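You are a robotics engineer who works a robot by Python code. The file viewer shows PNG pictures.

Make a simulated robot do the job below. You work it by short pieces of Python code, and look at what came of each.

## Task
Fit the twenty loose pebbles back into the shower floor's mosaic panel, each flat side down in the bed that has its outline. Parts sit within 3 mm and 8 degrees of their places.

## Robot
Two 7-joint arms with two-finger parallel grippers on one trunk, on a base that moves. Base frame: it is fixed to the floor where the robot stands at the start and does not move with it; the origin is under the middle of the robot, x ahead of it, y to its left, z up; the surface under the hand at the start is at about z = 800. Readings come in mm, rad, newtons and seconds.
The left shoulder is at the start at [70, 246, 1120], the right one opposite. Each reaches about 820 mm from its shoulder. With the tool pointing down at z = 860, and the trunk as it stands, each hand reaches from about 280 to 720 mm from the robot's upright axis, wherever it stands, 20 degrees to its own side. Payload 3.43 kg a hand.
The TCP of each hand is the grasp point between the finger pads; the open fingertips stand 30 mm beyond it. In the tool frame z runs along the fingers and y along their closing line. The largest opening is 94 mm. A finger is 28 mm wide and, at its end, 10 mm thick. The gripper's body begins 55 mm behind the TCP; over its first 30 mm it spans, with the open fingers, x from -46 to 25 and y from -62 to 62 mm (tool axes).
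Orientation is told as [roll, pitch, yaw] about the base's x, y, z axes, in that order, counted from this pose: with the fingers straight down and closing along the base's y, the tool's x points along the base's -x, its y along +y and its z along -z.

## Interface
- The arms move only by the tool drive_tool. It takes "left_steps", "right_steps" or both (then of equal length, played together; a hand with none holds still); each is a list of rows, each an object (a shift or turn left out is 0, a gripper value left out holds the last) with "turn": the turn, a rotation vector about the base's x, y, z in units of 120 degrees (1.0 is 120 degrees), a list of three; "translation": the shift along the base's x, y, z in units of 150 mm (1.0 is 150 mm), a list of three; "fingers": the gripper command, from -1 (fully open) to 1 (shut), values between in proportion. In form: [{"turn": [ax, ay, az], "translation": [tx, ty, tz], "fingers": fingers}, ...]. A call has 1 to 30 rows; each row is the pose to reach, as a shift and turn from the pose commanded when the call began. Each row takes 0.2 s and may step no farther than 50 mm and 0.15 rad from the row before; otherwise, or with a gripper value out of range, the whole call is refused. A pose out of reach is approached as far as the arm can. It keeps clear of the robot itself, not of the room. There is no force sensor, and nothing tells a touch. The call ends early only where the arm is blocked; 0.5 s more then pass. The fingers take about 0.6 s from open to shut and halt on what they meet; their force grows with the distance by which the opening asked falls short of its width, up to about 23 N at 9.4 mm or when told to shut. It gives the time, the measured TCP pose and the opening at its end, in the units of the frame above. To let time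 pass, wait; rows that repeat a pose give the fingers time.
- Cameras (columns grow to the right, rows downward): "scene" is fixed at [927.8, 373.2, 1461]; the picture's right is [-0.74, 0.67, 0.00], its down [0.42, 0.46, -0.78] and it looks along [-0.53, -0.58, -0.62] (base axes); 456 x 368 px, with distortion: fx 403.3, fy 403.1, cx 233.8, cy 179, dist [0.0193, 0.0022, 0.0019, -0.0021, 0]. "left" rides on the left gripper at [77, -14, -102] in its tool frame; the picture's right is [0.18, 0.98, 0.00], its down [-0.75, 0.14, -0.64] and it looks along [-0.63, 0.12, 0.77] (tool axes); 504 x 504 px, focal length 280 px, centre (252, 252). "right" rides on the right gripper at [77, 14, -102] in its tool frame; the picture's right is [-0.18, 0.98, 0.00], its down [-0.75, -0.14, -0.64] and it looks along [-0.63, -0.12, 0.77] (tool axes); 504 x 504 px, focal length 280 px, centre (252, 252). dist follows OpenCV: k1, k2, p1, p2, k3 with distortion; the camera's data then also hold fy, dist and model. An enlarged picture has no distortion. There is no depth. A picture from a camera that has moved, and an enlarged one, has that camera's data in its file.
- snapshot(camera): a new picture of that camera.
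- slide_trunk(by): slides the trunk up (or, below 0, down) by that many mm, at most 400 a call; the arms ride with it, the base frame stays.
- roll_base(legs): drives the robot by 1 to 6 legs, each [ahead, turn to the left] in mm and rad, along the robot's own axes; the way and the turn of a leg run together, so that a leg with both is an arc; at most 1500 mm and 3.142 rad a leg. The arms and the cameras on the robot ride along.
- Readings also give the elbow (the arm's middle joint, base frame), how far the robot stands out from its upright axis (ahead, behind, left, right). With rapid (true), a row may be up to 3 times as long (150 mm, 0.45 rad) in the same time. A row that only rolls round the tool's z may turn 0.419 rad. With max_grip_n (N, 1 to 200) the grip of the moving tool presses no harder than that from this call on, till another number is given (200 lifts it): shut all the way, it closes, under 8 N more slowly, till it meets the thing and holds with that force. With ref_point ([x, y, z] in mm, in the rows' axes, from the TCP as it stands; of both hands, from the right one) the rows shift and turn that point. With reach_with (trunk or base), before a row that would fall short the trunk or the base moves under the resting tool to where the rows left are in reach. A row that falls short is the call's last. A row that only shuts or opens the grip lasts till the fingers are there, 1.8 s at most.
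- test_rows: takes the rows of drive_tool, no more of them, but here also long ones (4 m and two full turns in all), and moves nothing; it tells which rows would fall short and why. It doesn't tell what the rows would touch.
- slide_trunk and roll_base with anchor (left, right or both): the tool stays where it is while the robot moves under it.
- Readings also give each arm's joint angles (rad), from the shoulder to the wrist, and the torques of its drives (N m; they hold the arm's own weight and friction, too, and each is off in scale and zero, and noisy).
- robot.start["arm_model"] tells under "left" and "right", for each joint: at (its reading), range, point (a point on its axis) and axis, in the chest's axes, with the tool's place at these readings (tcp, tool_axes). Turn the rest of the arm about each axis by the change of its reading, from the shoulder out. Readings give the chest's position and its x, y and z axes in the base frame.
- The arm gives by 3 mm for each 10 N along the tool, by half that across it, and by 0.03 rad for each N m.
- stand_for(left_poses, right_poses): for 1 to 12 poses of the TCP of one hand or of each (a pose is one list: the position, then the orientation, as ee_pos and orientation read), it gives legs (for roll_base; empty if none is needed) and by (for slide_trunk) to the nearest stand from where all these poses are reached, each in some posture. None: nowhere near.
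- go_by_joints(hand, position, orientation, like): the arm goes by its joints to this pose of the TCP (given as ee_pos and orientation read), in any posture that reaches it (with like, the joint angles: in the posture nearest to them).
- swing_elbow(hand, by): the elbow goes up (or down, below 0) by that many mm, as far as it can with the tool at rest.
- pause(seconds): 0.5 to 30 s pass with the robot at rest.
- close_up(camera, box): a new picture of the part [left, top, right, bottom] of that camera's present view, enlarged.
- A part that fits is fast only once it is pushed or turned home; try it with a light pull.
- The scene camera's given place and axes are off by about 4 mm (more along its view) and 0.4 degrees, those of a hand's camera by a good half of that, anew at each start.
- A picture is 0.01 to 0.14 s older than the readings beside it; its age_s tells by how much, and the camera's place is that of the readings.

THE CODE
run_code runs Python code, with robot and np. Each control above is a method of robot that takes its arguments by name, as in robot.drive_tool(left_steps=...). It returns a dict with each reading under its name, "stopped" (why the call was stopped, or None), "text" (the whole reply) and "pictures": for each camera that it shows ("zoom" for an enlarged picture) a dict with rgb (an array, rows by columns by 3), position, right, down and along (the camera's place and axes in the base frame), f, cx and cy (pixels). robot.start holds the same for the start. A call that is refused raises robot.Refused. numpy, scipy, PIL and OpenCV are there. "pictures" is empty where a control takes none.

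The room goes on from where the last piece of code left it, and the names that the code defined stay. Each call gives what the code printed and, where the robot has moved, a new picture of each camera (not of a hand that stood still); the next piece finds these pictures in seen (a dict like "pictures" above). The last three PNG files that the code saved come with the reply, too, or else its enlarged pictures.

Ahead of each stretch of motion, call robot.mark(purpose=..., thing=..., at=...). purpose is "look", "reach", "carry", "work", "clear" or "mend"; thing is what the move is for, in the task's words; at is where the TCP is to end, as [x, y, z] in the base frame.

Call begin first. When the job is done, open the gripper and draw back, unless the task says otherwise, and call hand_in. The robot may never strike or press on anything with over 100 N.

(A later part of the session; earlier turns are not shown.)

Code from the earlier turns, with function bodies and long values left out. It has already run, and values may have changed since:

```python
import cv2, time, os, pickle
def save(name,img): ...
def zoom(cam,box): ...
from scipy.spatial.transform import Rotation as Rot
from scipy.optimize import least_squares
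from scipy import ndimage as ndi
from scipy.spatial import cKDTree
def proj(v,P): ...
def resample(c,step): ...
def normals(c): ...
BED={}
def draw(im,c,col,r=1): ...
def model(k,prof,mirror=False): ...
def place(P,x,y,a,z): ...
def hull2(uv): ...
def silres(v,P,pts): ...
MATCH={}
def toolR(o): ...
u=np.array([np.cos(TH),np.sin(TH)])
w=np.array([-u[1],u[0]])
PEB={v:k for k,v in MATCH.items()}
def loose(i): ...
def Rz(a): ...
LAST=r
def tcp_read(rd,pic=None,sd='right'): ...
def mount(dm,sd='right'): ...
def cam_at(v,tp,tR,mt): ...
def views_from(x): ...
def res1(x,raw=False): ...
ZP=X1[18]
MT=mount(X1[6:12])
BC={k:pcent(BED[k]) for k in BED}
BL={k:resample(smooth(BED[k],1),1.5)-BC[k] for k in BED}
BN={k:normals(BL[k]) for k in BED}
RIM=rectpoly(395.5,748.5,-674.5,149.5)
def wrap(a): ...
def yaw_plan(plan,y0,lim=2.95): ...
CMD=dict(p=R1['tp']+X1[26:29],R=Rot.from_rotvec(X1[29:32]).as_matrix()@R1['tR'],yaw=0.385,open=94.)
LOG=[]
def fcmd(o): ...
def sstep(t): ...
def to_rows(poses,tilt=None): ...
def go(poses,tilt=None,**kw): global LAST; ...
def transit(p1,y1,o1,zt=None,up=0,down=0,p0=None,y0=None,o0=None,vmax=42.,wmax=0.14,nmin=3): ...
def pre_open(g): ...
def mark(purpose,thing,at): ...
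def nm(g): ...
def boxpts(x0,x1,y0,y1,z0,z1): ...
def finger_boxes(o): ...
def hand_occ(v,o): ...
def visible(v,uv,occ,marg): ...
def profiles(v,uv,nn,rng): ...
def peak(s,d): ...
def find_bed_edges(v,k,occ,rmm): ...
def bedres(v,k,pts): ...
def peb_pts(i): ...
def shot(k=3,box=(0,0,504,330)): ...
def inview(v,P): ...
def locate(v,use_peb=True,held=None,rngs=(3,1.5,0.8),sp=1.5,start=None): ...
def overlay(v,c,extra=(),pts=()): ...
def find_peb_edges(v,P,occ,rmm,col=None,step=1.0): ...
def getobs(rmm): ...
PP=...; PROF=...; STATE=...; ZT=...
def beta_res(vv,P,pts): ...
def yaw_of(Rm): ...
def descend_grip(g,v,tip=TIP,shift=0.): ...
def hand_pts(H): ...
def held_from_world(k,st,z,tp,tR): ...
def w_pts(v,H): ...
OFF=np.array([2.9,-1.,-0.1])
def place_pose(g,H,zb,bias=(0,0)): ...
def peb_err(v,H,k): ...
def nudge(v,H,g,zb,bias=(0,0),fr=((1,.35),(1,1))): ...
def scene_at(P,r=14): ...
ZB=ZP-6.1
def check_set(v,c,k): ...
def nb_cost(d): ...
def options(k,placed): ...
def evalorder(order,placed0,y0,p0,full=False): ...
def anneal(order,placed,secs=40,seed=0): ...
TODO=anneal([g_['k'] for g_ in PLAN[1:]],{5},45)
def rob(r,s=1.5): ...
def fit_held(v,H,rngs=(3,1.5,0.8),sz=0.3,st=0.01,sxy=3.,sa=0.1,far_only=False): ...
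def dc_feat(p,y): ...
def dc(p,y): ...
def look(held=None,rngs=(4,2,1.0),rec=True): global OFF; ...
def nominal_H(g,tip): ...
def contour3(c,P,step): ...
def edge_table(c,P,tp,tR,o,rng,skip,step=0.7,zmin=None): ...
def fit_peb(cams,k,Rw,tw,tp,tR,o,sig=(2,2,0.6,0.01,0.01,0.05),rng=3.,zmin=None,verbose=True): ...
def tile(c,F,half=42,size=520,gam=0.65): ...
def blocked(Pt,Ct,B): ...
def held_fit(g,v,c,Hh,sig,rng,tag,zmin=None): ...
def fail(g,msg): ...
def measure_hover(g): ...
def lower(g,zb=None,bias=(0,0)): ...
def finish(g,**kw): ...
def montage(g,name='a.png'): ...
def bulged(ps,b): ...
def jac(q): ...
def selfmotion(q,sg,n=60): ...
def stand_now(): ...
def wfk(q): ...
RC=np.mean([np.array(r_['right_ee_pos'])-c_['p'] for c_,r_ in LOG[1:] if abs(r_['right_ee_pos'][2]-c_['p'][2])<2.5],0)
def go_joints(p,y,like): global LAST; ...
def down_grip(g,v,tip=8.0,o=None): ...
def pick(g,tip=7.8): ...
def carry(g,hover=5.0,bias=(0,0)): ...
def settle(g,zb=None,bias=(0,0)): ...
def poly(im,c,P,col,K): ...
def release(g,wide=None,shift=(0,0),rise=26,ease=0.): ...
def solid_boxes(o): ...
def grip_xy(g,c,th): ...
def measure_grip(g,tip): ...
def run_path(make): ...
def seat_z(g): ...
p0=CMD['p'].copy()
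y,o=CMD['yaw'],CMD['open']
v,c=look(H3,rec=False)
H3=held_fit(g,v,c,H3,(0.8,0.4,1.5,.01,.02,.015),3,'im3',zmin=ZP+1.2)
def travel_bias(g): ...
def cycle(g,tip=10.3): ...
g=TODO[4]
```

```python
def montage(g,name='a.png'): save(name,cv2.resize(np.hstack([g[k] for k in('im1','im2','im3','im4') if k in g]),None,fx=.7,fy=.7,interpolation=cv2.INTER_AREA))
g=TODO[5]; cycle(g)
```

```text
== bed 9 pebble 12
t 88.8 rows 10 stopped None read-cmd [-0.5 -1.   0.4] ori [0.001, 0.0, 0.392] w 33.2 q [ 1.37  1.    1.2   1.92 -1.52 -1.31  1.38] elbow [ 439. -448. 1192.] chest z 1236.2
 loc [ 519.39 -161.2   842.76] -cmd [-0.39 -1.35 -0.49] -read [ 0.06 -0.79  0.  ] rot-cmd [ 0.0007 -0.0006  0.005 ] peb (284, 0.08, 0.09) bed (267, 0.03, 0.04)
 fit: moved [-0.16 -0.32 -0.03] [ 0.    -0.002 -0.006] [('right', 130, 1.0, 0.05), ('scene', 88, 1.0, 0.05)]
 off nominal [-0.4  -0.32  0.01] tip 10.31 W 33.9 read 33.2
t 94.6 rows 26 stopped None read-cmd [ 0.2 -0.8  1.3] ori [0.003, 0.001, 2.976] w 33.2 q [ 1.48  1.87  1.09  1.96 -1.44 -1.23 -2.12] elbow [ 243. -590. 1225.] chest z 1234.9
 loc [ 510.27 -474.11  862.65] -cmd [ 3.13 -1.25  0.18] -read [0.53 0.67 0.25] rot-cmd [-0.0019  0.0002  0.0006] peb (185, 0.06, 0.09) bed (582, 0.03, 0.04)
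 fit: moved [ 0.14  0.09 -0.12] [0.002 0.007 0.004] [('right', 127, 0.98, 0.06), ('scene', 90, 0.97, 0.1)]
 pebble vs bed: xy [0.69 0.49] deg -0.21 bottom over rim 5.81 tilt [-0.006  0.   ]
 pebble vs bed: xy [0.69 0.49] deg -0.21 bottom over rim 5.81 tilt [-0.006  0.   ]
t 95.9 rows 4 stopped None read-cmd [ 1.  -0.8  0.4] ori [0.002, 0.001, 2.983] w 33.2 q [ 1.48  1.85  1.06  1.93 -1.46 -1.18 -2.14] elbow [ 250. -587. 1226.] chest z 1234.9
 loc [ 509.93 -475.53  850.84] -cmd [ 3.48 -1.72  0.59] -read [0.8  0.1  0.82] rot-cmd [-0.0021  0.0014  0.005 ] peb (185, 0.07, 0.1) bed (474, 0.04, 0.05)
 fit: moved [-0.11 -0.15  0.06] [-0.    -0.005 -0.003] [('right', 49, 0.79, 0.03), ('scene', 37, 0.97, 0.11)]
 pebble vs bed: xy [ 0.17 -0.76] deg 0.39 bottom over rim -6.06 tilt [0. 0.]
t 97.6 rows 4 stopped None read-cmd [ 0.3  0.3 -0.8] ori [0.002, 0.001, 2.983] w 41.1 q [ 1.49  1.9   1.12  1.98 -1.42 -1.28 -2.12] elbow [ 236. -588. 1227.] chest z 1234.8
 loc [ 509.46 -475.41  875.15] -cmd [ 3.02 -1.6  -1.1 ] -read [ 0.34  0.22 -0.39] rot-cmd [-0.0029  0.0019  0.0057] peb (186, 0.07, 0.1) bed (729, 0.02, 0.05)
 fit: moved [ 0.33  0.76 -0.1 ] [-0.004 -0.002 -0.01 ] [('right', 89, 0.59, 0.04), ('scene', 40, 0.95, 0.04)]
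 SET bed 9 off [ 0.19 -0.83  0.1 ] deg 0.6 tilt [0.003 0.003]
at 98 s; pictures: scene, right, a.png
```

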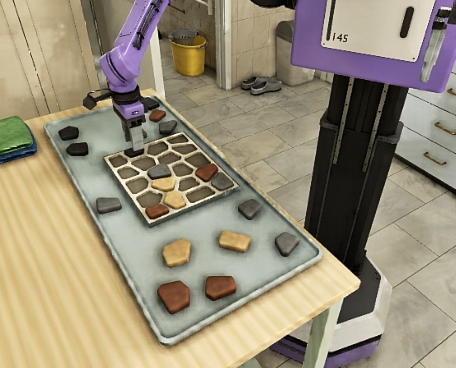

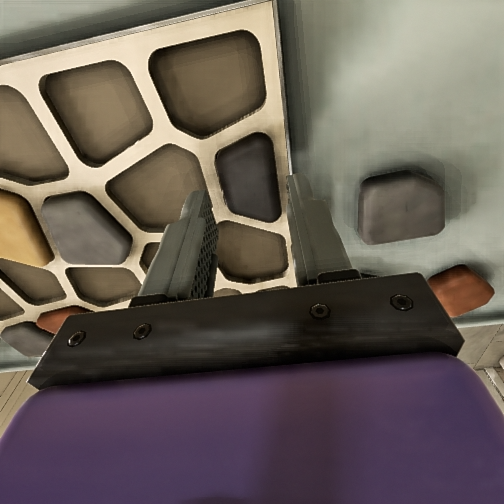

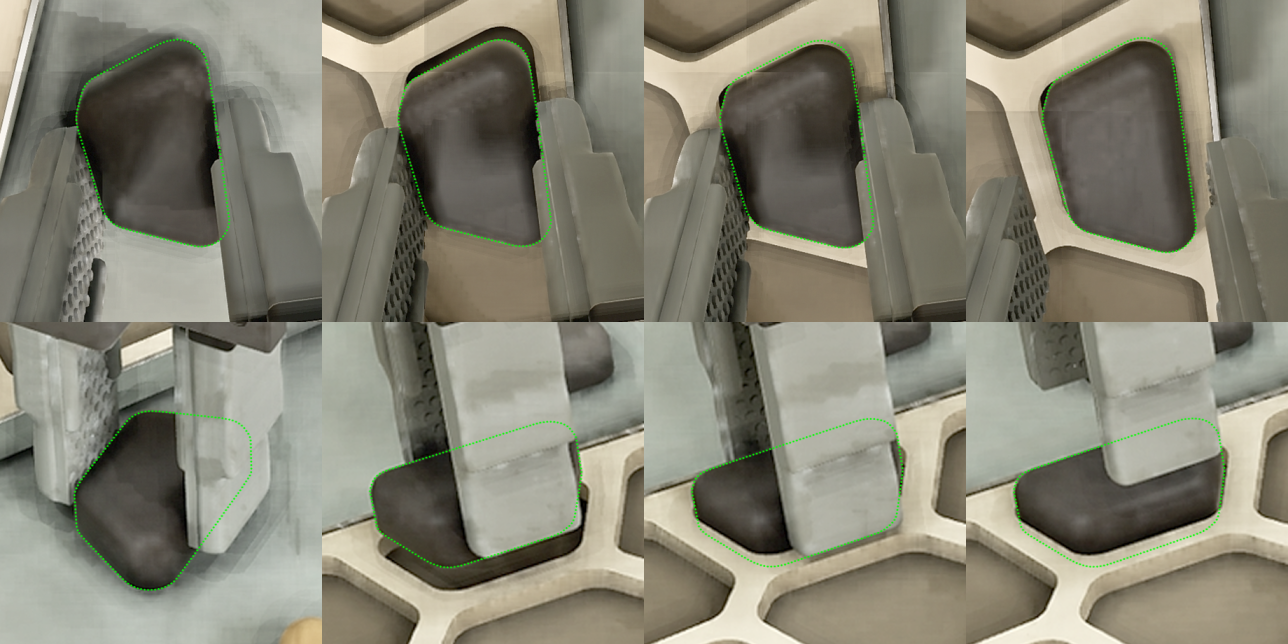

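```python
def travel_bias(g):
    d=BC[g['k']]-np.array(g['st'][1:3]); return 0.12*d/np.linalg.norm(d)+[-0.2,0.42]
g=TODO[6]; cycle(g)
```

```text
== bed 4 pebble 1
t 100.2 rows 10 stopped None read-cmd [ 0.4 -1.9 -1.1] ori [0.002, -0.003, 2.017] w 66.9 q [ 1.25  2.38  1.08  2.   -1.39 -0.97 -1.79] elbow [ 106. -574. 1282.] chest z 1231.9
 loc [ 349.6  -613.34  861.14] -cmd [ 2.26 -3.37 -0.86] -read [ 0.3  -0.19  0.11] rot-cmd [0.0007 0.0046 0.0038] peb (486, 0.02, 0.1) bed (20, 0.03, 0.03)
 fix [ -0.15   0.17 -18.49]
t 101.6 rows 4 stopped None read-cmd [ 1.  -0.4 -0. ] ori [0.001, 0.003, 2.01] w 52.0 q [ 1.27  2.34  1.02  1.97 -1.44 -0.92 -1.77] elbow [ 112. -581. 1274.] chest z 1231.8
 loc [ 349.81 -611.84  843.32] -cmd [ 2.62 -2.04 -0.19] -read [0.59 1.18 0.34] rot-cmd [-0.0023  0.0007  0.    ] peb (323, 0.09, 0.13) bed None
 fit: moved [-0.33 -0.35 -0.16] [ 0.002 -0.003 -0.012] [('right', 165, 1.0, 0.07), ('scene', 99, 1.0, 0.08)]
 off nominal [ 0.54 -0.37  0.43] tip 10.73 W 52.9 read 52.0
t 106.5 rows 22 stopped None read-cmd [ 1.  -0.6  0.1] ori [0.0, 0.001, -0.08] w 52.0 q [ 1.03  1.69  1.54  1.76 -1.3  -1.18  0.87] elbow [ 297. -572. 1233.] chest z 1231.9
 loc [ 563.55 -474.16  862.21] -cmd [ 0.58 -0.92 -0.6 ] -read [-0.13  0.04 -0.05] rot-cmd [-0.0001  0.0032  0.006 ] peb (214, -0.0, 0.07) bed (345, 0.03, 0.04)
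 fit: moved [ 0.06  0.12 -0.08] [0.002 0.001 0.004] [('right', 158, 0.98, 0.03), ('scene', 77, 0.99, 0.05)]
 pebble vs bed: xy [-0.32  0.15] deg 0.1 bottom over rim 4.91 tilt [-0.001  0.006]
 pebble vs bed: xy [-0.32  0.15] deg 0.1 bottom over rim 4.91 tilt [-0.001  0.006]
t 107.7 rows 4 stopped None read-cmd [ 1.7 -1.   0.3] ori [0.001, 0.004, -0.091] w 52.0 q [ 1.02  1.67  1.52  1.74 -1.31 -1.15  0.87] elbow [ 303. -572. 1230.] chest z 1231.9
 loc [ 564.77 -473.75  851.28] -cmd [ 1.58 -0.85 -0.22] -read [0.89 0.1  0.11] rot-cmd [ 0.0002  0.0044 -0.0013] peb (174, 0.02, 0.06) bed (283, 0.04, 0.04)
 fit: moved [-0.01 -0.1   0.01] [-0.002 -0.     0.001] [('right', 72, 0.96, 0.04), ('scene', 18, 0.9, 0.15)]
 pebble vs bed: xy [0.87 0.48] deg -0.45 bottom over rim -6.03 tilt [0.    0.004]
t 109.4 rows 4 stopped None read-cmd [ 0.9 -1.6  0.8] ori [0.001, 0.004, -0.091] w 60.1 q [ 1.05  1.72  1.56  1.79 -1.27 -1.23  0.89] elbow [ 292. -578. 1238.] chest z 1231.9
 loc [ 563.68 -473.71  877.63] -cmd [ 0.49 -0.8   0.13] -read [-0.2   0.15  0.62] rot-cmd [-0.0001  0.0041 -0.0012] peb (244, 0.02, 0.07) bed (326, 0.03, 0.04)
 fit: moved [-0.74  0.68  0.04] [-0.     0.     0.005] [('right', 110, 0.74, 0.04), ('scene', 40, 0.91, 0.06)]
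 SET bed 4 off [ 0.79  0.62 -0.04] deg -0.3 tilt [ 0. -0.]
at 109 s; pictures: scene, right, a.png
```

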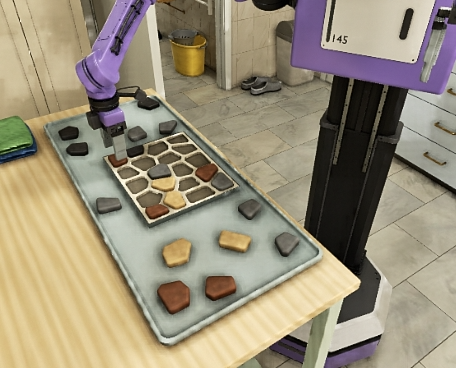

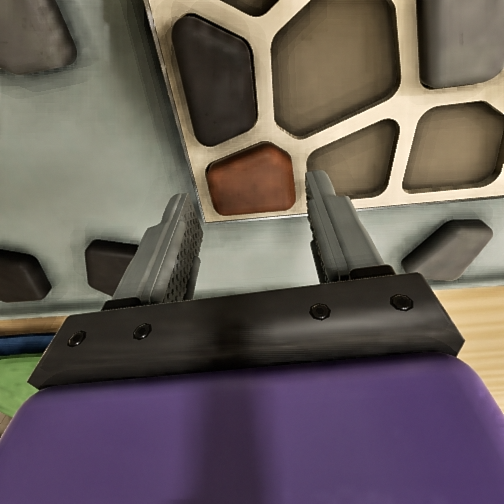

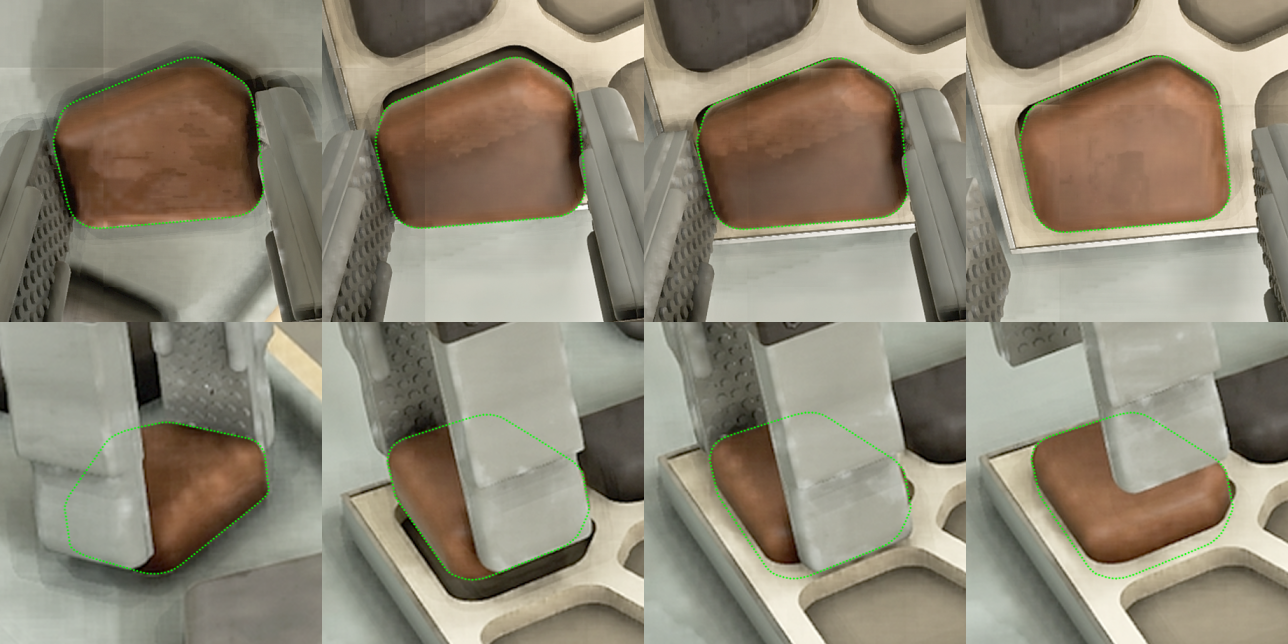

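```python
def travel_bias(g): return np.array([-0.35,0.3])
g=TODO[7]; cycle(g)
```

```text
== bed 2 pebble 7
t 112.0 rows 10 stopped None read-cmd [-1.  -0.7 -0.5] ori [0.001, -0.003, 0.087] w 54.5 q [ 1.03  2.02  1.27  1.91 -1.36 -0.88  0.38] elbow [ 215. -592. 1278.] chest z 1231.8
 loc [ 443.16 -563.76  842.59] -cmd [-0.29 -1.27 -0.65] -read [-0.98  0.23 -0.1 ] rot-cmd [ 0.0008 -0.0027 -0.0004] peb (96, 0.05, 0.11) bed (164, 0.03, 0.03)
 fit: moved [-0.15 -0.6  -0.  ] [ 0.    -0.002 -0.001] [('right', 182, 0.94, 0.05), ('scene', 107, 0.96, 0.05)]
 off nominal [-1.02 -0.6  -0.11] tip 10.19 W 55.3 read 54.5
t 118.5 rows 30 stopped None read-cmd [ 1.3 -0.9  1.1] ori [0.005, 0.003, -3.095] w 54.5 q [ 1.25  1.45  1.4   1.82 -1.38 -1.31 -2.03] elbow [ 357. -545. 1208.] chest z 1231.8
 loc [ 588.69 -354.57  862.56] -cmd [ 2.85 -0.84  0.32] -read [0.18 0.19 0.39] rot-cmd [-0.0041 -0.0024 -0.0026] peb (107, 0.06, 0.1) bed (216, 0.0, 0.05)
 fit: moved [ 0.4   0.21 -0.74] [-0.005  0.    -0.003] [('right', 188, 0.96, 0.04), ('scene', 102, 0.96, 0.04)]
 pebble vs bed: xy [ 0.68 -0.17] deg -0.01 bottom over rim 6.43 tilt [-0.004  0.008]
 pebble vs bed: xy [ 0.68 -0.17] deg -0.01 bottom over rim 6.43 tilt [-0.004  0.008]
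t 119.7 rows 4 stopped None read-cmd [ 1.8 -1.6  1. ] ori [0.005, 0.002, -3.095] w 54.5 q [ 1.23  1.43  1.39  1.79 -1.4  -1.27 -2.04] elbow [ 359. -537. 1204.] chest z 1231.8
 loc [ 588.   -354.68  850.36] -cmd [ 3.19 -1.43  0.59] -read [ 0.5  -0.43  0.5 ] rot-cmd [-0.0041 -0.0022 -0.0027] peb (103, 0.04, 0.09) bed (170, 0.0, 0.04)
 fit: moved [ 0.09  0.02 -0.21] [-0.005  0.006  0.004] [('right', 104, 0.98, 0.07), ('scene', 27, 0.77, 0.05)]
 pebble vs bed: xy [ 0.12 -0.34] deg -0.21 bottom over rim -5.56 tilt [-0.01   0.013]
t 121.1 rows 4 stopped None read-cmd [-0.6 -1.3  0.6] ori [0.005, 0.003, -3.094] w 62.6 q [ 1.28  1.48  1.4   1.84 -1.36 -1.34 -2.02] elbow [ 346. -549. 1213.] chest z 1231.8
 loc [ 586.63 -354.87  875.53] -cmd [ 1.82 -1.62 -0.24] -read [-0.87 -0.61 -0.18] rot-cmd [-0.0034 -0.0028 -0.0023] peb (104, 0.07, 0.12) bed (245, -0.0, 0.05)
 fit: moved [-0.12  0.3  -0.2 ] [-0.014  0.002  0.001] [('right', 123, 0.7, 0.04), ('scene', 27, 0.69, 0.1)]
 SET bed 2 off [-0.08 -0.41  0.2 ] deg -0.1 tilt [-0.003  0.014]
at 121 s; pictures: scene, right, a.png
```

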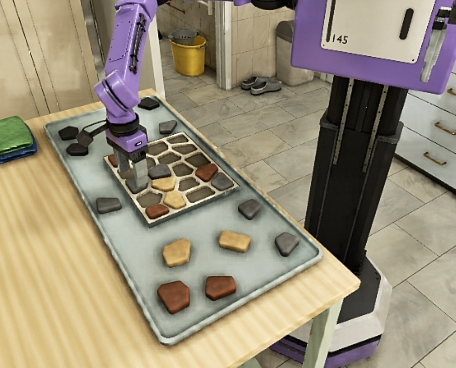

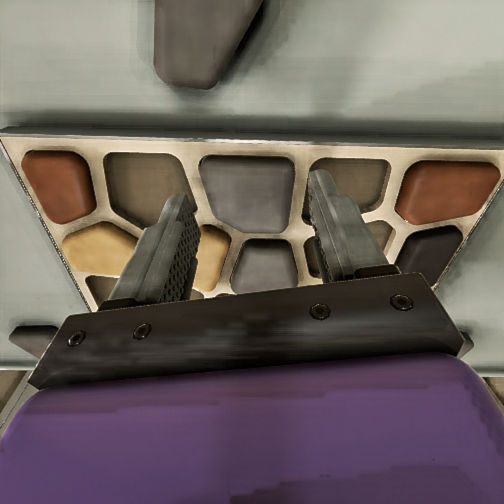

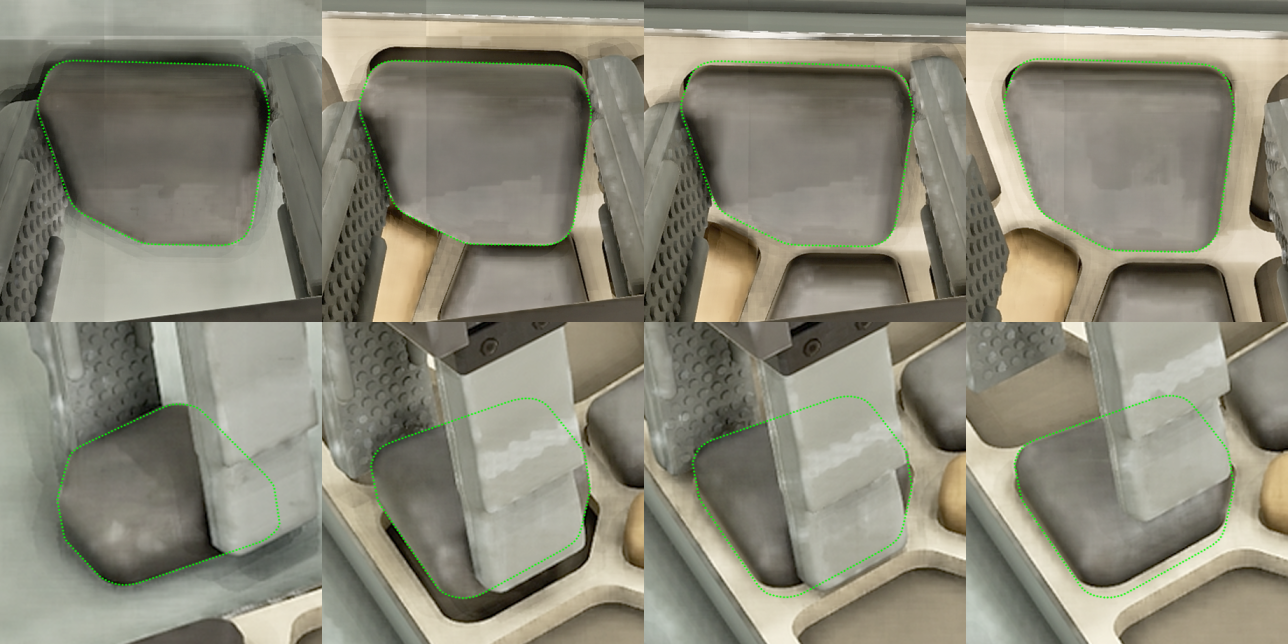

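```python
def set_pts(i):
    s=STATE[i]; k=MATCH[i]; M=model(k,PROF); M=np.vstack([M[M[:,2]>6.2],np.c_[BL[k]-BN[k]*PROF[0],np.full(len(BL[k]),6.1)]]); return place(M,s[1],s[2],s[3],ZB)
def find_bed_edges(v,k,occ,rmm,near=False):
    P=np.c_[BED[k][::2],np.full(len(BED[k][::2]),ZP)]; dep=(P-v['position'])@v['along']
    if dep.min()<30: return np.zeros((0,2))
    kk=v['f']/dep.mean(); h=proj(v,P); nn=normals(h); ok=visible(v,h,occ,max(3,(rmm*0.7+0.7)*kk))
    if near: ok&=np.sum(normals(P[:,:2])*(v['position'][:2]-P[:,:2]),1)/(v['position'][2]-ZP)>0.05
    if ok.sum()<5: return np.zeros((0,2))
    h,nn=h[ok],nn[ok]; s,pr=profiles(v,h,nn,max(4,rmm*kk)); gy=pr[...,1:].mean(2)
    out=np.concatenate([gy[:,6:],np.repeat(gy[:,-1:],6,1)],1); top=np.percentile(gy,95)
    d=ndi.gaussian_filter1d(np.gradient(gy,axis=1),1,axis=1)*np.clip((out/top-0.45)/0.2,0,1)
    off,ok,st=peak(s,d); ok&=st>3
    return (h+nn*off[:,None])[ok]
def locate(v,use_peb=True,held=None,rngs=(3,1.5,0.8),sp=1.5,start=None,skip=None):
    tp0,tR0=v['tp']+OFF,v['tR']; x=np.zeros(6) if start is None else start
    def cam(x): return cam_at(v,tp0+x[:3],Rot.from_rotvec(x[3:]).as_matrix()@tR0,MT)
    occ0=hand_occ(v,v['o'])
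    if held is not None: occ0.append(hull2(proj(cam_at(v,np.zeros(3),np.eye(3),MT),held)))
    for rmm in rngs:
        c=cam(x); PB={i:peb_pts(i) if STATE[i][0]=='loose' else set_pts(i) for i in STATE if STATE[i][0]!='held'}; PB={i:P for i,P in PB.items() if inview(c,P)}
        HU={i:hull2(proj(c,P)) for i,P in PB.items()}; dist={i:np.linalg.norm(P.mean(0)-c['position']) for i,P in PB.items()}; ep={}
        for i,P in PB.items():
            if dist[i]>(330 if STATE[i][0]=='loose' else 240) or i==skip: continue
            e=find_peb_edges(c,P,occ0+[h for j,h in HU.items() if j!=i and dist[j]<dist[i]],rmm if STATE[i][0]=='loose' else min(rmm,2.5),step=1.3)
            if len(e)>4 and STATE[i][0]=='set': e=e[beta_res(c,P,e)[0]>12]
            if len(e)>4: ep[i]=e
        eb={k:find_bed_edges(c,k,occ0+[h for j,h in HU.items() if j!=PEB[k]],rmm,STATE[PEB[k]][0]=='set') for k in BED if np.linalg.norm(BC[k]-c['position'][:2])<260}
        eb={i:e for i,e in eb.items() if len(e)>4}
        def f(x):
            c=cam(x); sc=max(0.2,rmm/5)
            return np.concatenate([rob(silres(c,PB[i],e),sc)/0.5 for i,e in ep.items()]+[rob(bedres(c,k,e),sc)/0.25 for k,e in eb.items()]+[x[:3]/sp*2,x[3:]/0.0015*2])
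        so=least_squares(f,x,x_scale=[1]*3+[.003]*3,xtol=1e-4,ftol=1e-5); x=so.x
    c=cam(x); v['loc']=(tp0+x[:3],Rot.from_rotvec(x[3:]).as_matrix()@tR0); v['ep'],v['eb']=ep,eb; v['x']=x
    rp=np.concatenate([silres(c,PB[i],e) for i,e in ep.items()]+[[]]); rb=np.concatenate([bedres(c,k,e) for k,e in eb.items()]+[[]])
    md=lambda r:(len(r),round(float(np.median(r)),2),round(float(np.median(np.abs(r))),2)) if len(r) else None
    print(' loc',np.round(v['loc'][0],2),'-cmd',np.round(v['loc'][0]-v['cmd']['p'],2),'peb',md(rp),'bed',md(rb))
    return c
t0=time.time(); v,c=look(rec=False); print(time.time()-t0)
im=v['rgb'].copy()
for e in v['ep'].values(): draw(im,e,(0,255,0),1)
for e in v['eb'].values(): draw(im,e,(0,0,255),1)
save('a.png',im)
```

```text
loc [ 586.65 -354.9   875.63] -cmd [ 1.84 -1.64 -0.13] peb (300, -0.01, 0.12) bed (520, 0.03, 0.06)
7.939560890197754
at 121 s; pictures: a.png
```

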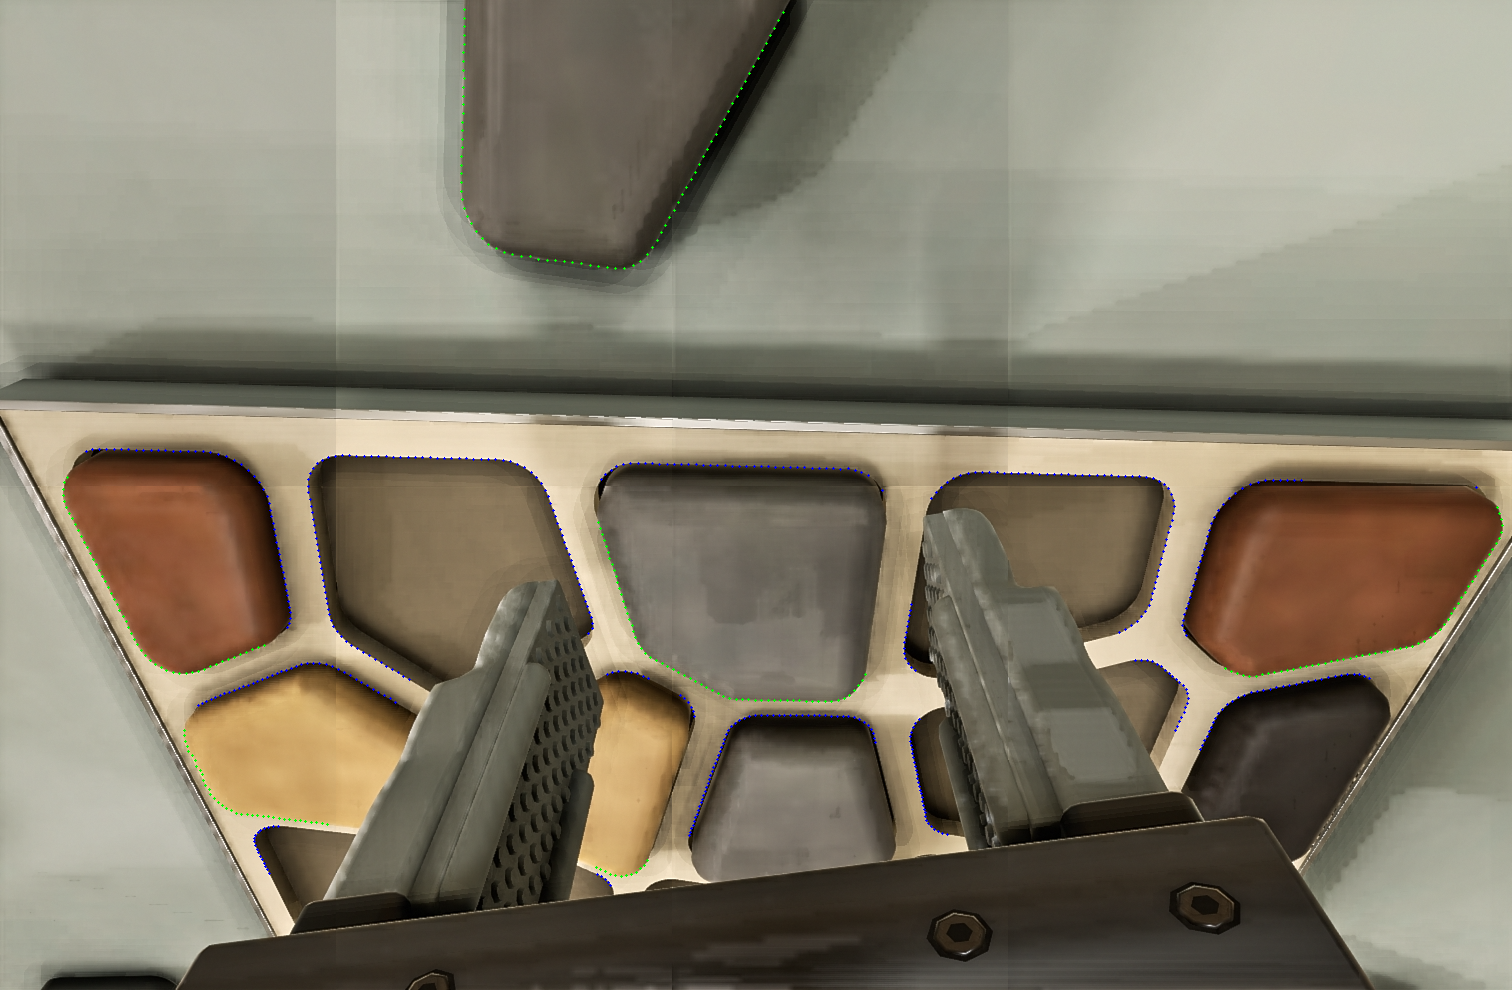

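```python
def approach(g,o,side=0.):
    st=STATE[PEB[g['k']]]; n=np.array([np.cos(g['a']+st[3]),np.sin(g['a']+st[3])]); xy=grip_xy(g,st[1:3],st[3])+side*n; D=dc(xy,g['yp'])
    mark('reach',nm(g),np.r_[xy,ZT+40.5]); run_path(lambda wm:transit(np.r_[xy-D[:2],864],g['yp'],o,zt=884,down=1,wmax=wm))
    v,c=look(); im=v['rgb'].copy(); sv=scene_at(np.r_[xy,812]); im2=cv2.resize(sv['rgb'],None,fx=2,fy=2,interpolation=cv2.INTER_CUBIC)
    for s in(1,-1):
        P=np.array([[x,s*(o/2+y),0] for x,y in((-14.7,0),(12.3,0),(12.3,10.3),(-14.7,10.3))])@toolR([0,0,g['yp']]).T+[*xy,ZT+7.3]; poly(im,c,P,(255,0,0),1); poly(im2,sv,P,(255,0,0),2)
    m=np.linalg.norm(RIM-xy,axis=1)<70
    for z,col in((ZT+7.5,(0,0,255)),):
        draw(im,proj(c,np.c_[RIM[m],np.full(m.sum(),z)])[::2],col,1); draw(im2,(proj(sv,np.c_[RIM[m],np.full(m.sum(),z)])[::2]+.5)*2-.5,col,1)
    save('a.png',np.hstack([im[100:846,400:1150],im2[:746]])); return v
def down_grip(g,v,tip=10.3,o=None,side=0.):
    st=STATE[PEB[g['k']]]; n=np.array([np.cos(g['a']+st[3]),np.sin(g['a']+st[3])]); xy=grip_xy(g,st[1:3],st[3])+side*n; o=pre_open(g) if o is None else o
    tp,tR=v['loc']; d=np.r_[xy,0]-(tp+tR@[0,0,30]); p0=CMD['p'].copy(); d[2]=ZT+tip+30-0.5*(dc(xy,g['yp'])[2]+tp[2]-p0[2])-0.3-p0[2]
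    y=CMD['yaw']+wrap(g['yp']-yaw_of(tR)); print(' fix',np.round(d,2))
    if np.linalg.norm(d[:2])>4: raise RuntimeError('large correction')
    fr=(.4,.82,1) if abs(d[2])<28 else (.15,.4,.68,.9,1)
    go([(p0+d*[1,1,f],y,o) for f in fr]+[(p0+d,y,max(0,g['W']-12))]); measure_grip(g,tip)
g=TODO[8]; print(g['pick']); v=approach(g,g['W']+7,side=1.5)
```

```text
{'rim': (np.float64(32.7), np.float64(2.4))}
t 123.3 rows 9 stopped None read-cmd [ 0.7 -0.7  0. ] ori [-0.003, -0.003, 2.377] w 51.7 q [ 1.27  1.22  1.45  1.45 -1.24 -1.36 -1.36] elbow [ 406. -502. 1191.] chest z 1231.4
 loc [ 670.08 -344.44  863.41] -cmd [ 2.43 -1.77 -0.59] peb (138, 0.01, 0.1) bed (214, 0.03, 0.04)
at 123 s; pictures: scene, right, a.png
```

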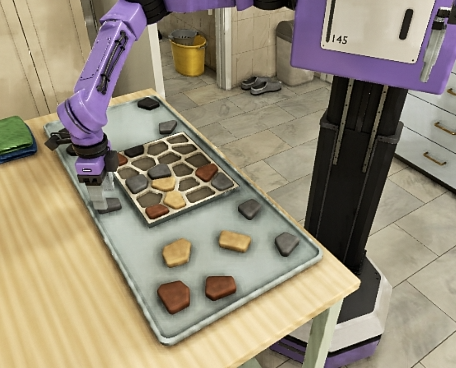

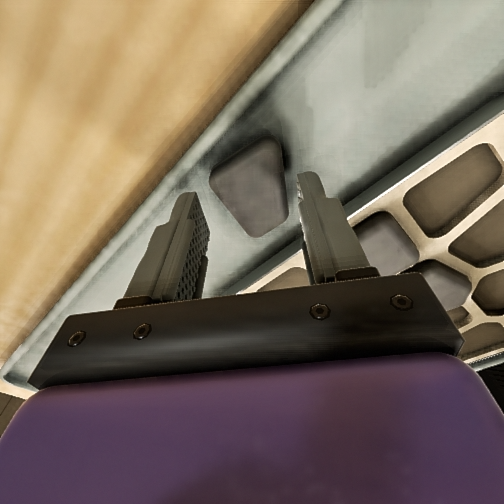

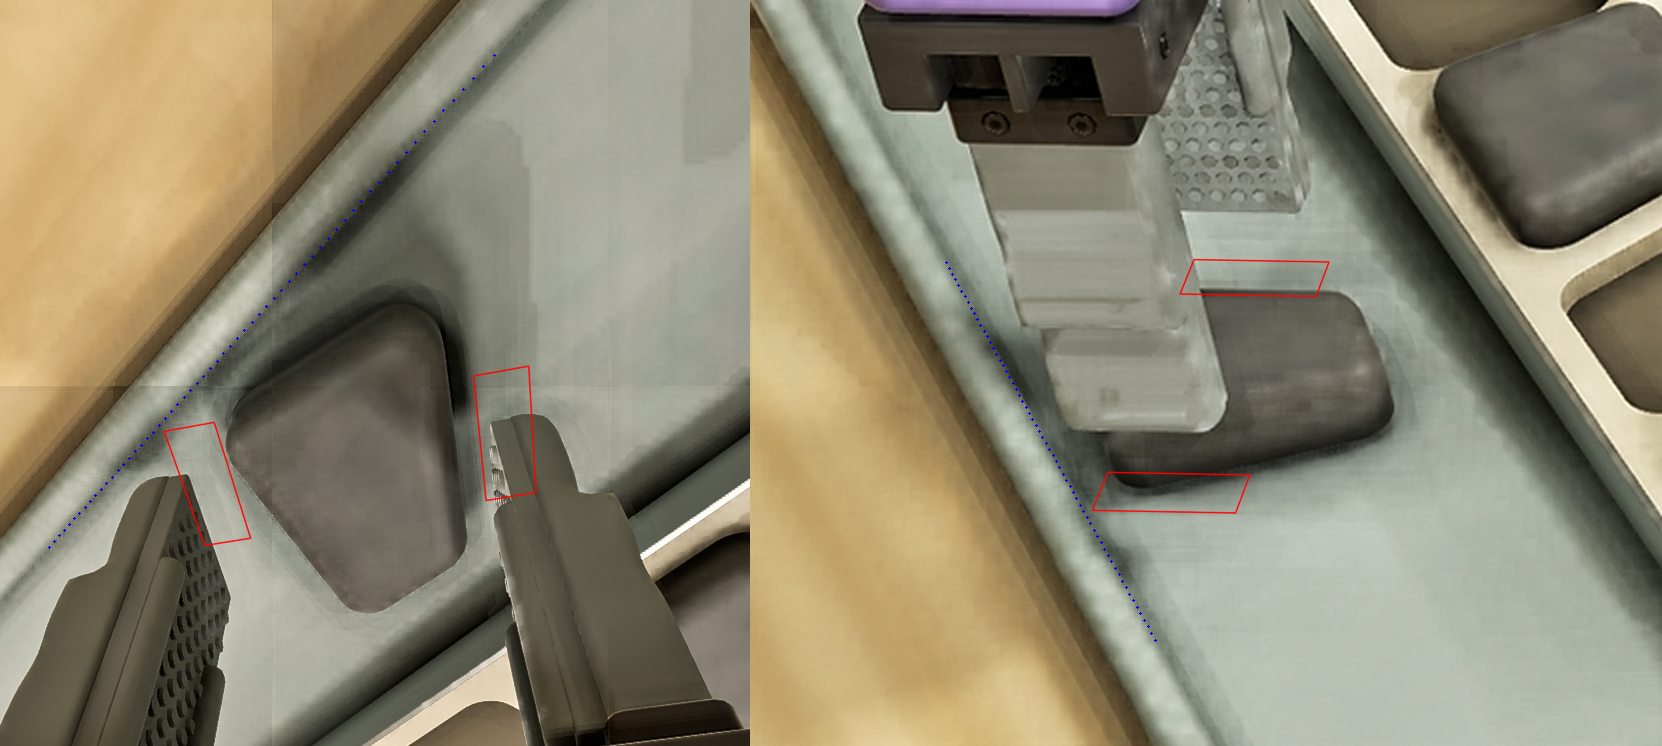

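```python
down_grip(g,v,10.7,g['W']+7,1.5); carry(g); lower(g,seat_z(g),travel_bias(g)); finish(g); montage(g)
```

```text
fix [ -0.24  -0.16 -20.74]
t 124.8 rows 4 stopped None read-cmd [-0.3 -2.  -0.4] ori [-0.004, -0.003, 2.387] w 43.2 q [ 1.18  1.2   1.5   1.41 -1.28 -1.32 -1.4 ] elbow [ 407. -493. 1182.] chest z 1233.4
 loc [ 669.48 -345.29  842.93] -cmd [ 2.07 -2.45 -0.33] peb None bed (125, 0.01, 0.03)
 fit: moved [-0.48 -0.19 -0.22] [-0.003  0.002  0.012] [('right', 165, 0.94, 0.05), ('scene', 109, 1.0, 0.1)]
 off nominal [-0.64 -0.17 -0.41] tip 10.29 W 43.9 read 43.2
t 130.8 rows 28 stopped None read-cmd [-0.3 -0.6 -0.2] ori [0.002, 0.0, -0.517] w 43.2 q [ 1.09  2.14  1.2   2.35 -1.73 -0.99  1.48] elbow [ 177. -588. 1282.] chest z 1231.7
 loc [ 382.   -451.25  862.3 ] -cmd [ 0.92 -0.09 -0.25] peb (87, -0.05, 0.07) bed (475, 0.04, 0.05)
 fit: moved [ 0.35  0.02 -0.46] [ 0.004 -0.004 -0.004] [('right', 165, 0.94, 0.06), ('scene', 130, 0.94, 0.1)]
 pebble vs bed: xy [0.29 0.7 ] deg 0.55 bottom over rim 5.82 tilt [-0.002 -0.005]
 pebble vs bed: xy [0.29 0.7 ] deg 0.55 bottom over rim 5.82 tilt [-0.002 -0.005]
t 132.1 rows 4 stopped None read-cmd [ 1.5 -0.4  1.1] ori [0.002, -0.003, -0.531] w 43.2 q [ 1.1   2.1   1.16  2.32 -1.76 -0.96  1.51] elbow [ 187. -590. 1275.] chest z 1231.8
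 loc [ 382.19 -451.77  850.67] -cmd [ 1.75 -0.26  0.34] peb (105, -0.01, 0.07) bed (393, 0.04, 0.05)
 fit: moved [-0.09 -0.06  0.18] [-0.001 -0.004 -0.002] [('right', 85, 0.91, 0.05), ('scene', 63, 0.91, 0.05)]
 pebble vs bed: xy [ 0.61 -0.09] deg -0.22 bottom over rim -5.99 tilt [-0.007 -0.001]
t 132.8 rows 4 stopped stopped in row 1 (right hand): the arm was blocked; the commanded pose is now the measured one read-cmd [  1.4  -0.6 -25.2] ori [0.0, -0.001, -0.531] w 57.3 q [ 1.1   2.1   1.16  2.32 -1.76 -0.96  1.52] elbow [ 188. -592. 1278.] chest z 1231.7
t: 132.8
left_ee_pos: [330.1, 199.9, 1233.0]
left_orientation: [0.0, 0.0, 0.384]
left_gripper_width: 93.9
left_joint angles: [2.562, 0.855, 1.089, 2.061, 1.627, 1.927, -2.712]
left_joint torques: [10.94, -3.18, 5.41, -7.04, -0.05, 0.12, 0.02]
left_elbow: [54.4, 390.2, 1400.1]
right_ee_pos: [381.8, -452.1, 851.1]
right_orientation: [0.0, -0.001, -0.531]
right_gripper_width: 57.3
right_joint angles: [1.098, 2.101, 1.164, 2.321, -1.763, -0.965, 1.515]
right_joint torques: [-0.51, 4.38, 4.76, 1.51, 0.02, -0.05, -0.01]
right_elbow: [187.9, -591.6, 1277.8]
right joints allow a turn about the tool's z of: [1.396, -4.538]
trunk travel left (down, up): [-812.0, 28.0]
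robot x, y, heading: [37.8, -99.0, 0.384]
stands out: [438.0, 272.0, 521.0, 575.0]
chest position: [39.5, -100.5, 1231.7]
chest axes: [[0.9276, 0.3735, -0.0001], [-0.3735, 0.9276, 0.0], [0.0001, 0.0001, 1.0]]
stopped in row 1 (right hand): the arm was blocked; the commanded pose is now the measured one
Traceback (most recent call last):
  File "code66", line 2, in <module>
    down_grip(g,v,10.7,g['W']+7,1.5); carry(g); lower(g,seat_z(g),travel_bias(g)); finish(g); montage(g)
                                                                                   ~~~~~~^^^
  File "code44", line 25, in finish
    release(g,**kw); k=g['k']; v,c=look(); tp,tR=v['loc']; sv=scene_at([*BC[k],820])
    ~~~~~~~^^^^^^^^
  File "code55", line 5, in release
    r=go([(p0,y,o),(p,y,o),(p+[0,0,rise*0.3],y,o),(p+[0,0,rise],y,o)])
  File "code27", line 23, in go
    if r['stopped'] or np.linalg.norm(e)>5: print(r['text']); raise RuntimeError('move fell short')
                                                              ^^^^^^^^^^^^^^^^^^^^^^^^^^^^^^^^^^^^^
RuntimeError: move fell short
at 133 s; pictures: scene, right, 784_zoom.png, 785_zoom.png, 786_zoom.png
```

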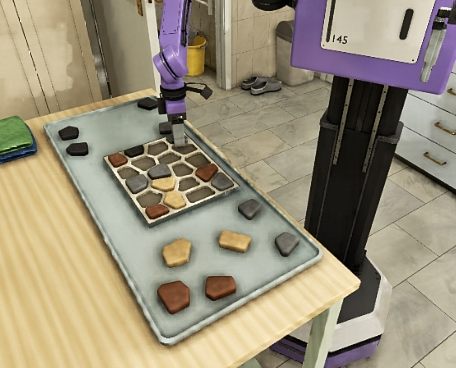

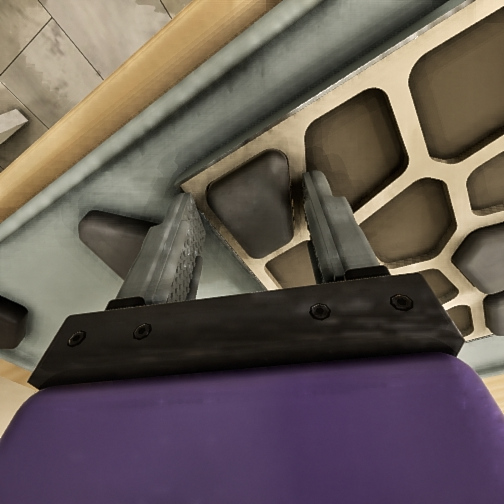

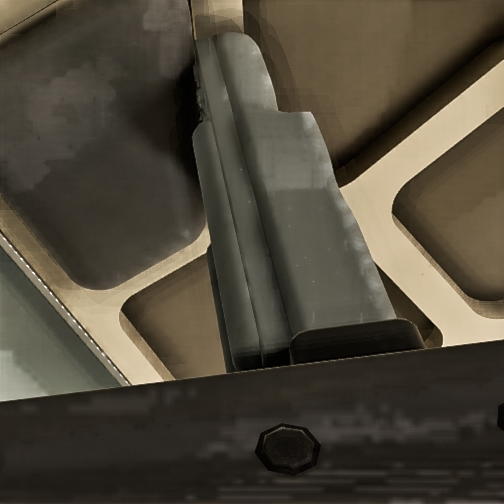

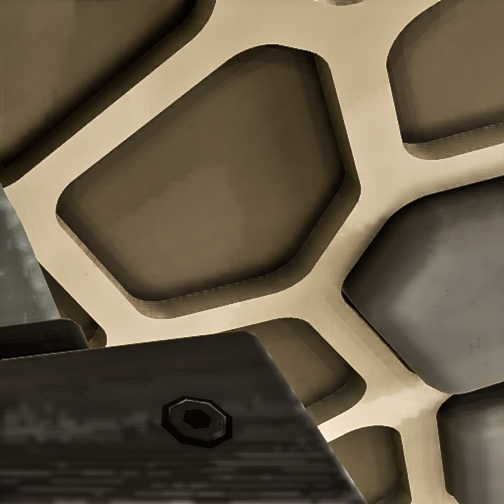

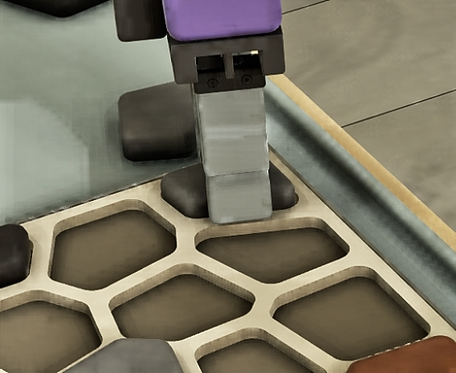

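```python
CMD.update(p=np.array(LOG[-2][0]['p']),yaw=LOG[-2][0]['yaw'],open=57.3); STATE[10]=('set',*BC[19],0.)
v,c=look(rec=False); tp,tR=v['loc']; o=v['o']; print('tips over grout',tp[2]-33.2-ZP)
for s in(1,-1):
    P=np.array([[x,s*(o/2+y),33.2] for x,y in((-14.7,0),(12.3,0),(12.3,10.3),(-14.7,10.3))])@tR.T+tp
    print(s,np.round(np.c_[P[:,:2]@u,P[:,:2]@w],1).tolist(),'to pebble 8',cKDTree(loose(8)).query(resample(P[:,:2],1))[0].min())
sv=scene_at([375,-490,815]); F8=fit_peb([c,sv],18,Rz(PP[8][2]),np.r_[PP[8][:2],ZT],tp,tR,o,sig=(2,2,.2,.003,.003,.05),rng=4)
F=fit_peb([c,sv],19,np.eye(3),np.r_[BC[19],ZB],tp,tR,o,sig=(1,1,.6,.015,.015,.03),rng=2.5,zmin=ZP+1.2); print(F['t']-[*BC[19],ZB],F['R'][:2,2])
z=zoom('scene',[140,0,300,130])
save('a.png',np.hstack([tile(c,F,half=70,size=600),tile(sv,F8,half=70,size=600),cv2.resize(z['rgb'],(734,600))]))
```

```text
loc [ 382.01 -452.01  850.38] -cmd [ 1.58 -0.5   0.05] peb (145, -0.03, 0.09) bed (393, 0.04, 0.06)
tips over grout 0.5212037126510722
1 [[474.1, -362.9], [448.9, -353.2], [452.6, -343.6], [477.8, -353.3]] to pebble 8 80.09381813043913
-1 [[453.5, -416.4], [428.3, -406.7], [424.6, -416.3], [449.8, -426.0]] to pebble 8 13.708901771536743
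 fit: moved [ 0.05  0.08 -0.13] [-0.004  0.001  0.003] [('right', 136, 1.0, 0.06), ('scene', 101, 0.97, 0.11)]
 fit: moved [-0.56  0.18  0.12] [-0.001 -0.006  0.002] [('right', 123, 0.77, 0.04), ('scene', 61, 0.92, 0.03)]
[ 0.617  -0.1425 -0.1176] [-0.0055  0.0018]
at 133 s; pictures: a.png
```

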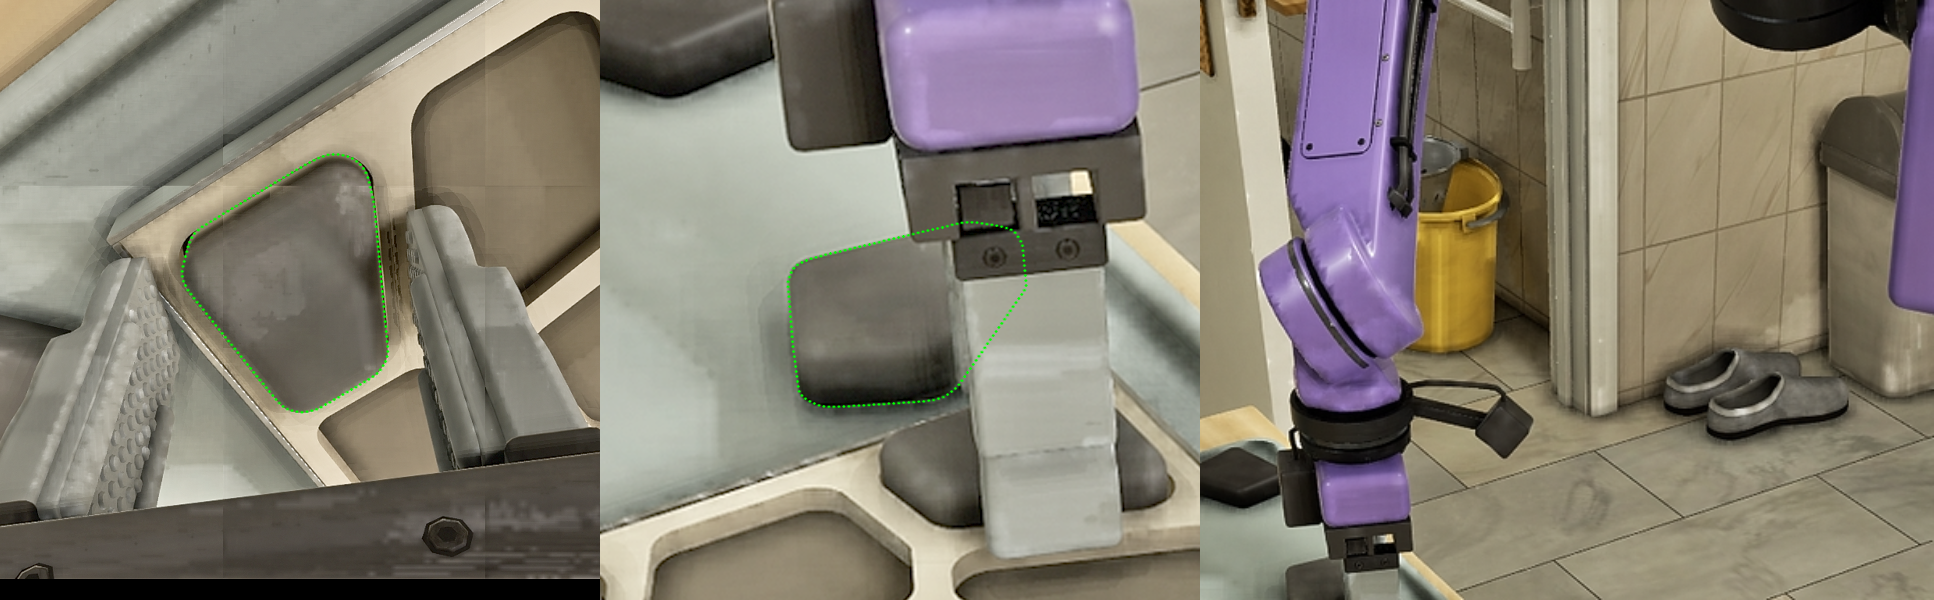

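```python
pa=np.array(LAST['right_ee_pos'])-RC; pb=v['loc'][0]-dc(CMD['p'],CMD['yaw']); print(pa,pb,CMD['p'])
CMD['p']=(pa+pb)/2; CMD['yaw']=yaw_of(v['loc'][1])-0.002; CMD['R']=toolR([0,0,CMD['yaw']])
p=CMD['p'].copy(); mark('clear',nm(g),p+[0,0,26]); go([(p+[0,0,8],CMD['yaw'],57.3),(p+[0,0,26],CMD['yaw'],57.3)])
def check_after(g):
    k=g['k']; v,c=look(); tp,tR=v['loc']; sv=scene_at([*BC[k],820])
    F=fit_peb([c,sv],k,np.eye(3),np.r_[BC[k],ZB],tp,tR,v['o'],sig=(1,1,.6,.015,.015,.03),rng=2.5,zmin=ZP+1.2); g['im4']=np.vstack([tile(c,F,size=460),tile(sv,F,size=460)])
    a=np.arctan2(F['R'][1,0],F['R'][0,0]); d=F['t']-[*BC[k],ZB]; g['res']=(d,a); print(' SET bed',k,'off',np.round(d,2),'deg %.1f'%np.degrees(a),'tilt',np.round(F['R'][:2,2],3))
    STATE[PEB[k]]=('set',*(BC[k]+np.clip(d[:2],-1.1,1.1)),float(np.clip(a,-.04,.04)))
    if np.linalg.norm(d[:2])>1.8 or abs(d[2])>0.9 or np.abs(F['R'][:2,2]).max()>0.035: fail(g,'check the pebble')
def finish(g,**kw):
    release(g,**kw); STATE[PEB[g['k']]]=('set',*(BC[g['k']]+np.clip(peb_xy(g)-BC[g['k']],-1,1)),0.); check_after(g)
def peb_xy(g): tp,tR=g['v3']['loc']; return (tp+tR@g['H3']['t'])[:2]
def seat_z(g): return max(ZB-0.3,ZP+4.5-(g['H2']['t'][2]-30))
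STATE[10]=('set',*(BC[19]+[.6,-.14]),0.); print(dc(CMD['p'],CMD['yaw'])); check_after(g); montage(g)
```

```text
[ 381.8073 -451.2197  850.8617] [ 381.5343 -451.5527  850.9589] [ 380.4359 -451.5085  850.3285]
t 133.9 rows 2 stopped None read-cmd [-0.8 -0.7 -0.2] ori [0.0, -0.001, -0.531] w 57.3 q [ 1.09  2.18  1.24  2.38 -1.68 -1.03  1.48] elbow [ 169. -586. 1287.] chest z 1231.7
[ 0.4813 -0.4545 -0.5812]
 loc [ 381.85 -451.89  876.76] -cmd [ 0.18 -0.5  -0.15] peb (129, -0.08, 0.1) bed (529, 0.03, 0.05)
 fit: moved [-0.49  0.19  0.13] [-0.003 -0.009  0.003] [('right', 157, 0.95, 0.05), ('scene', 66, 0.94, 0.03)]
 SET bed 19 off [ 0.59 -0.09 -0.13] deg -0.2 tilt [-0.009  0.002]
at 134 s; pictures: scene, right, a.png
```

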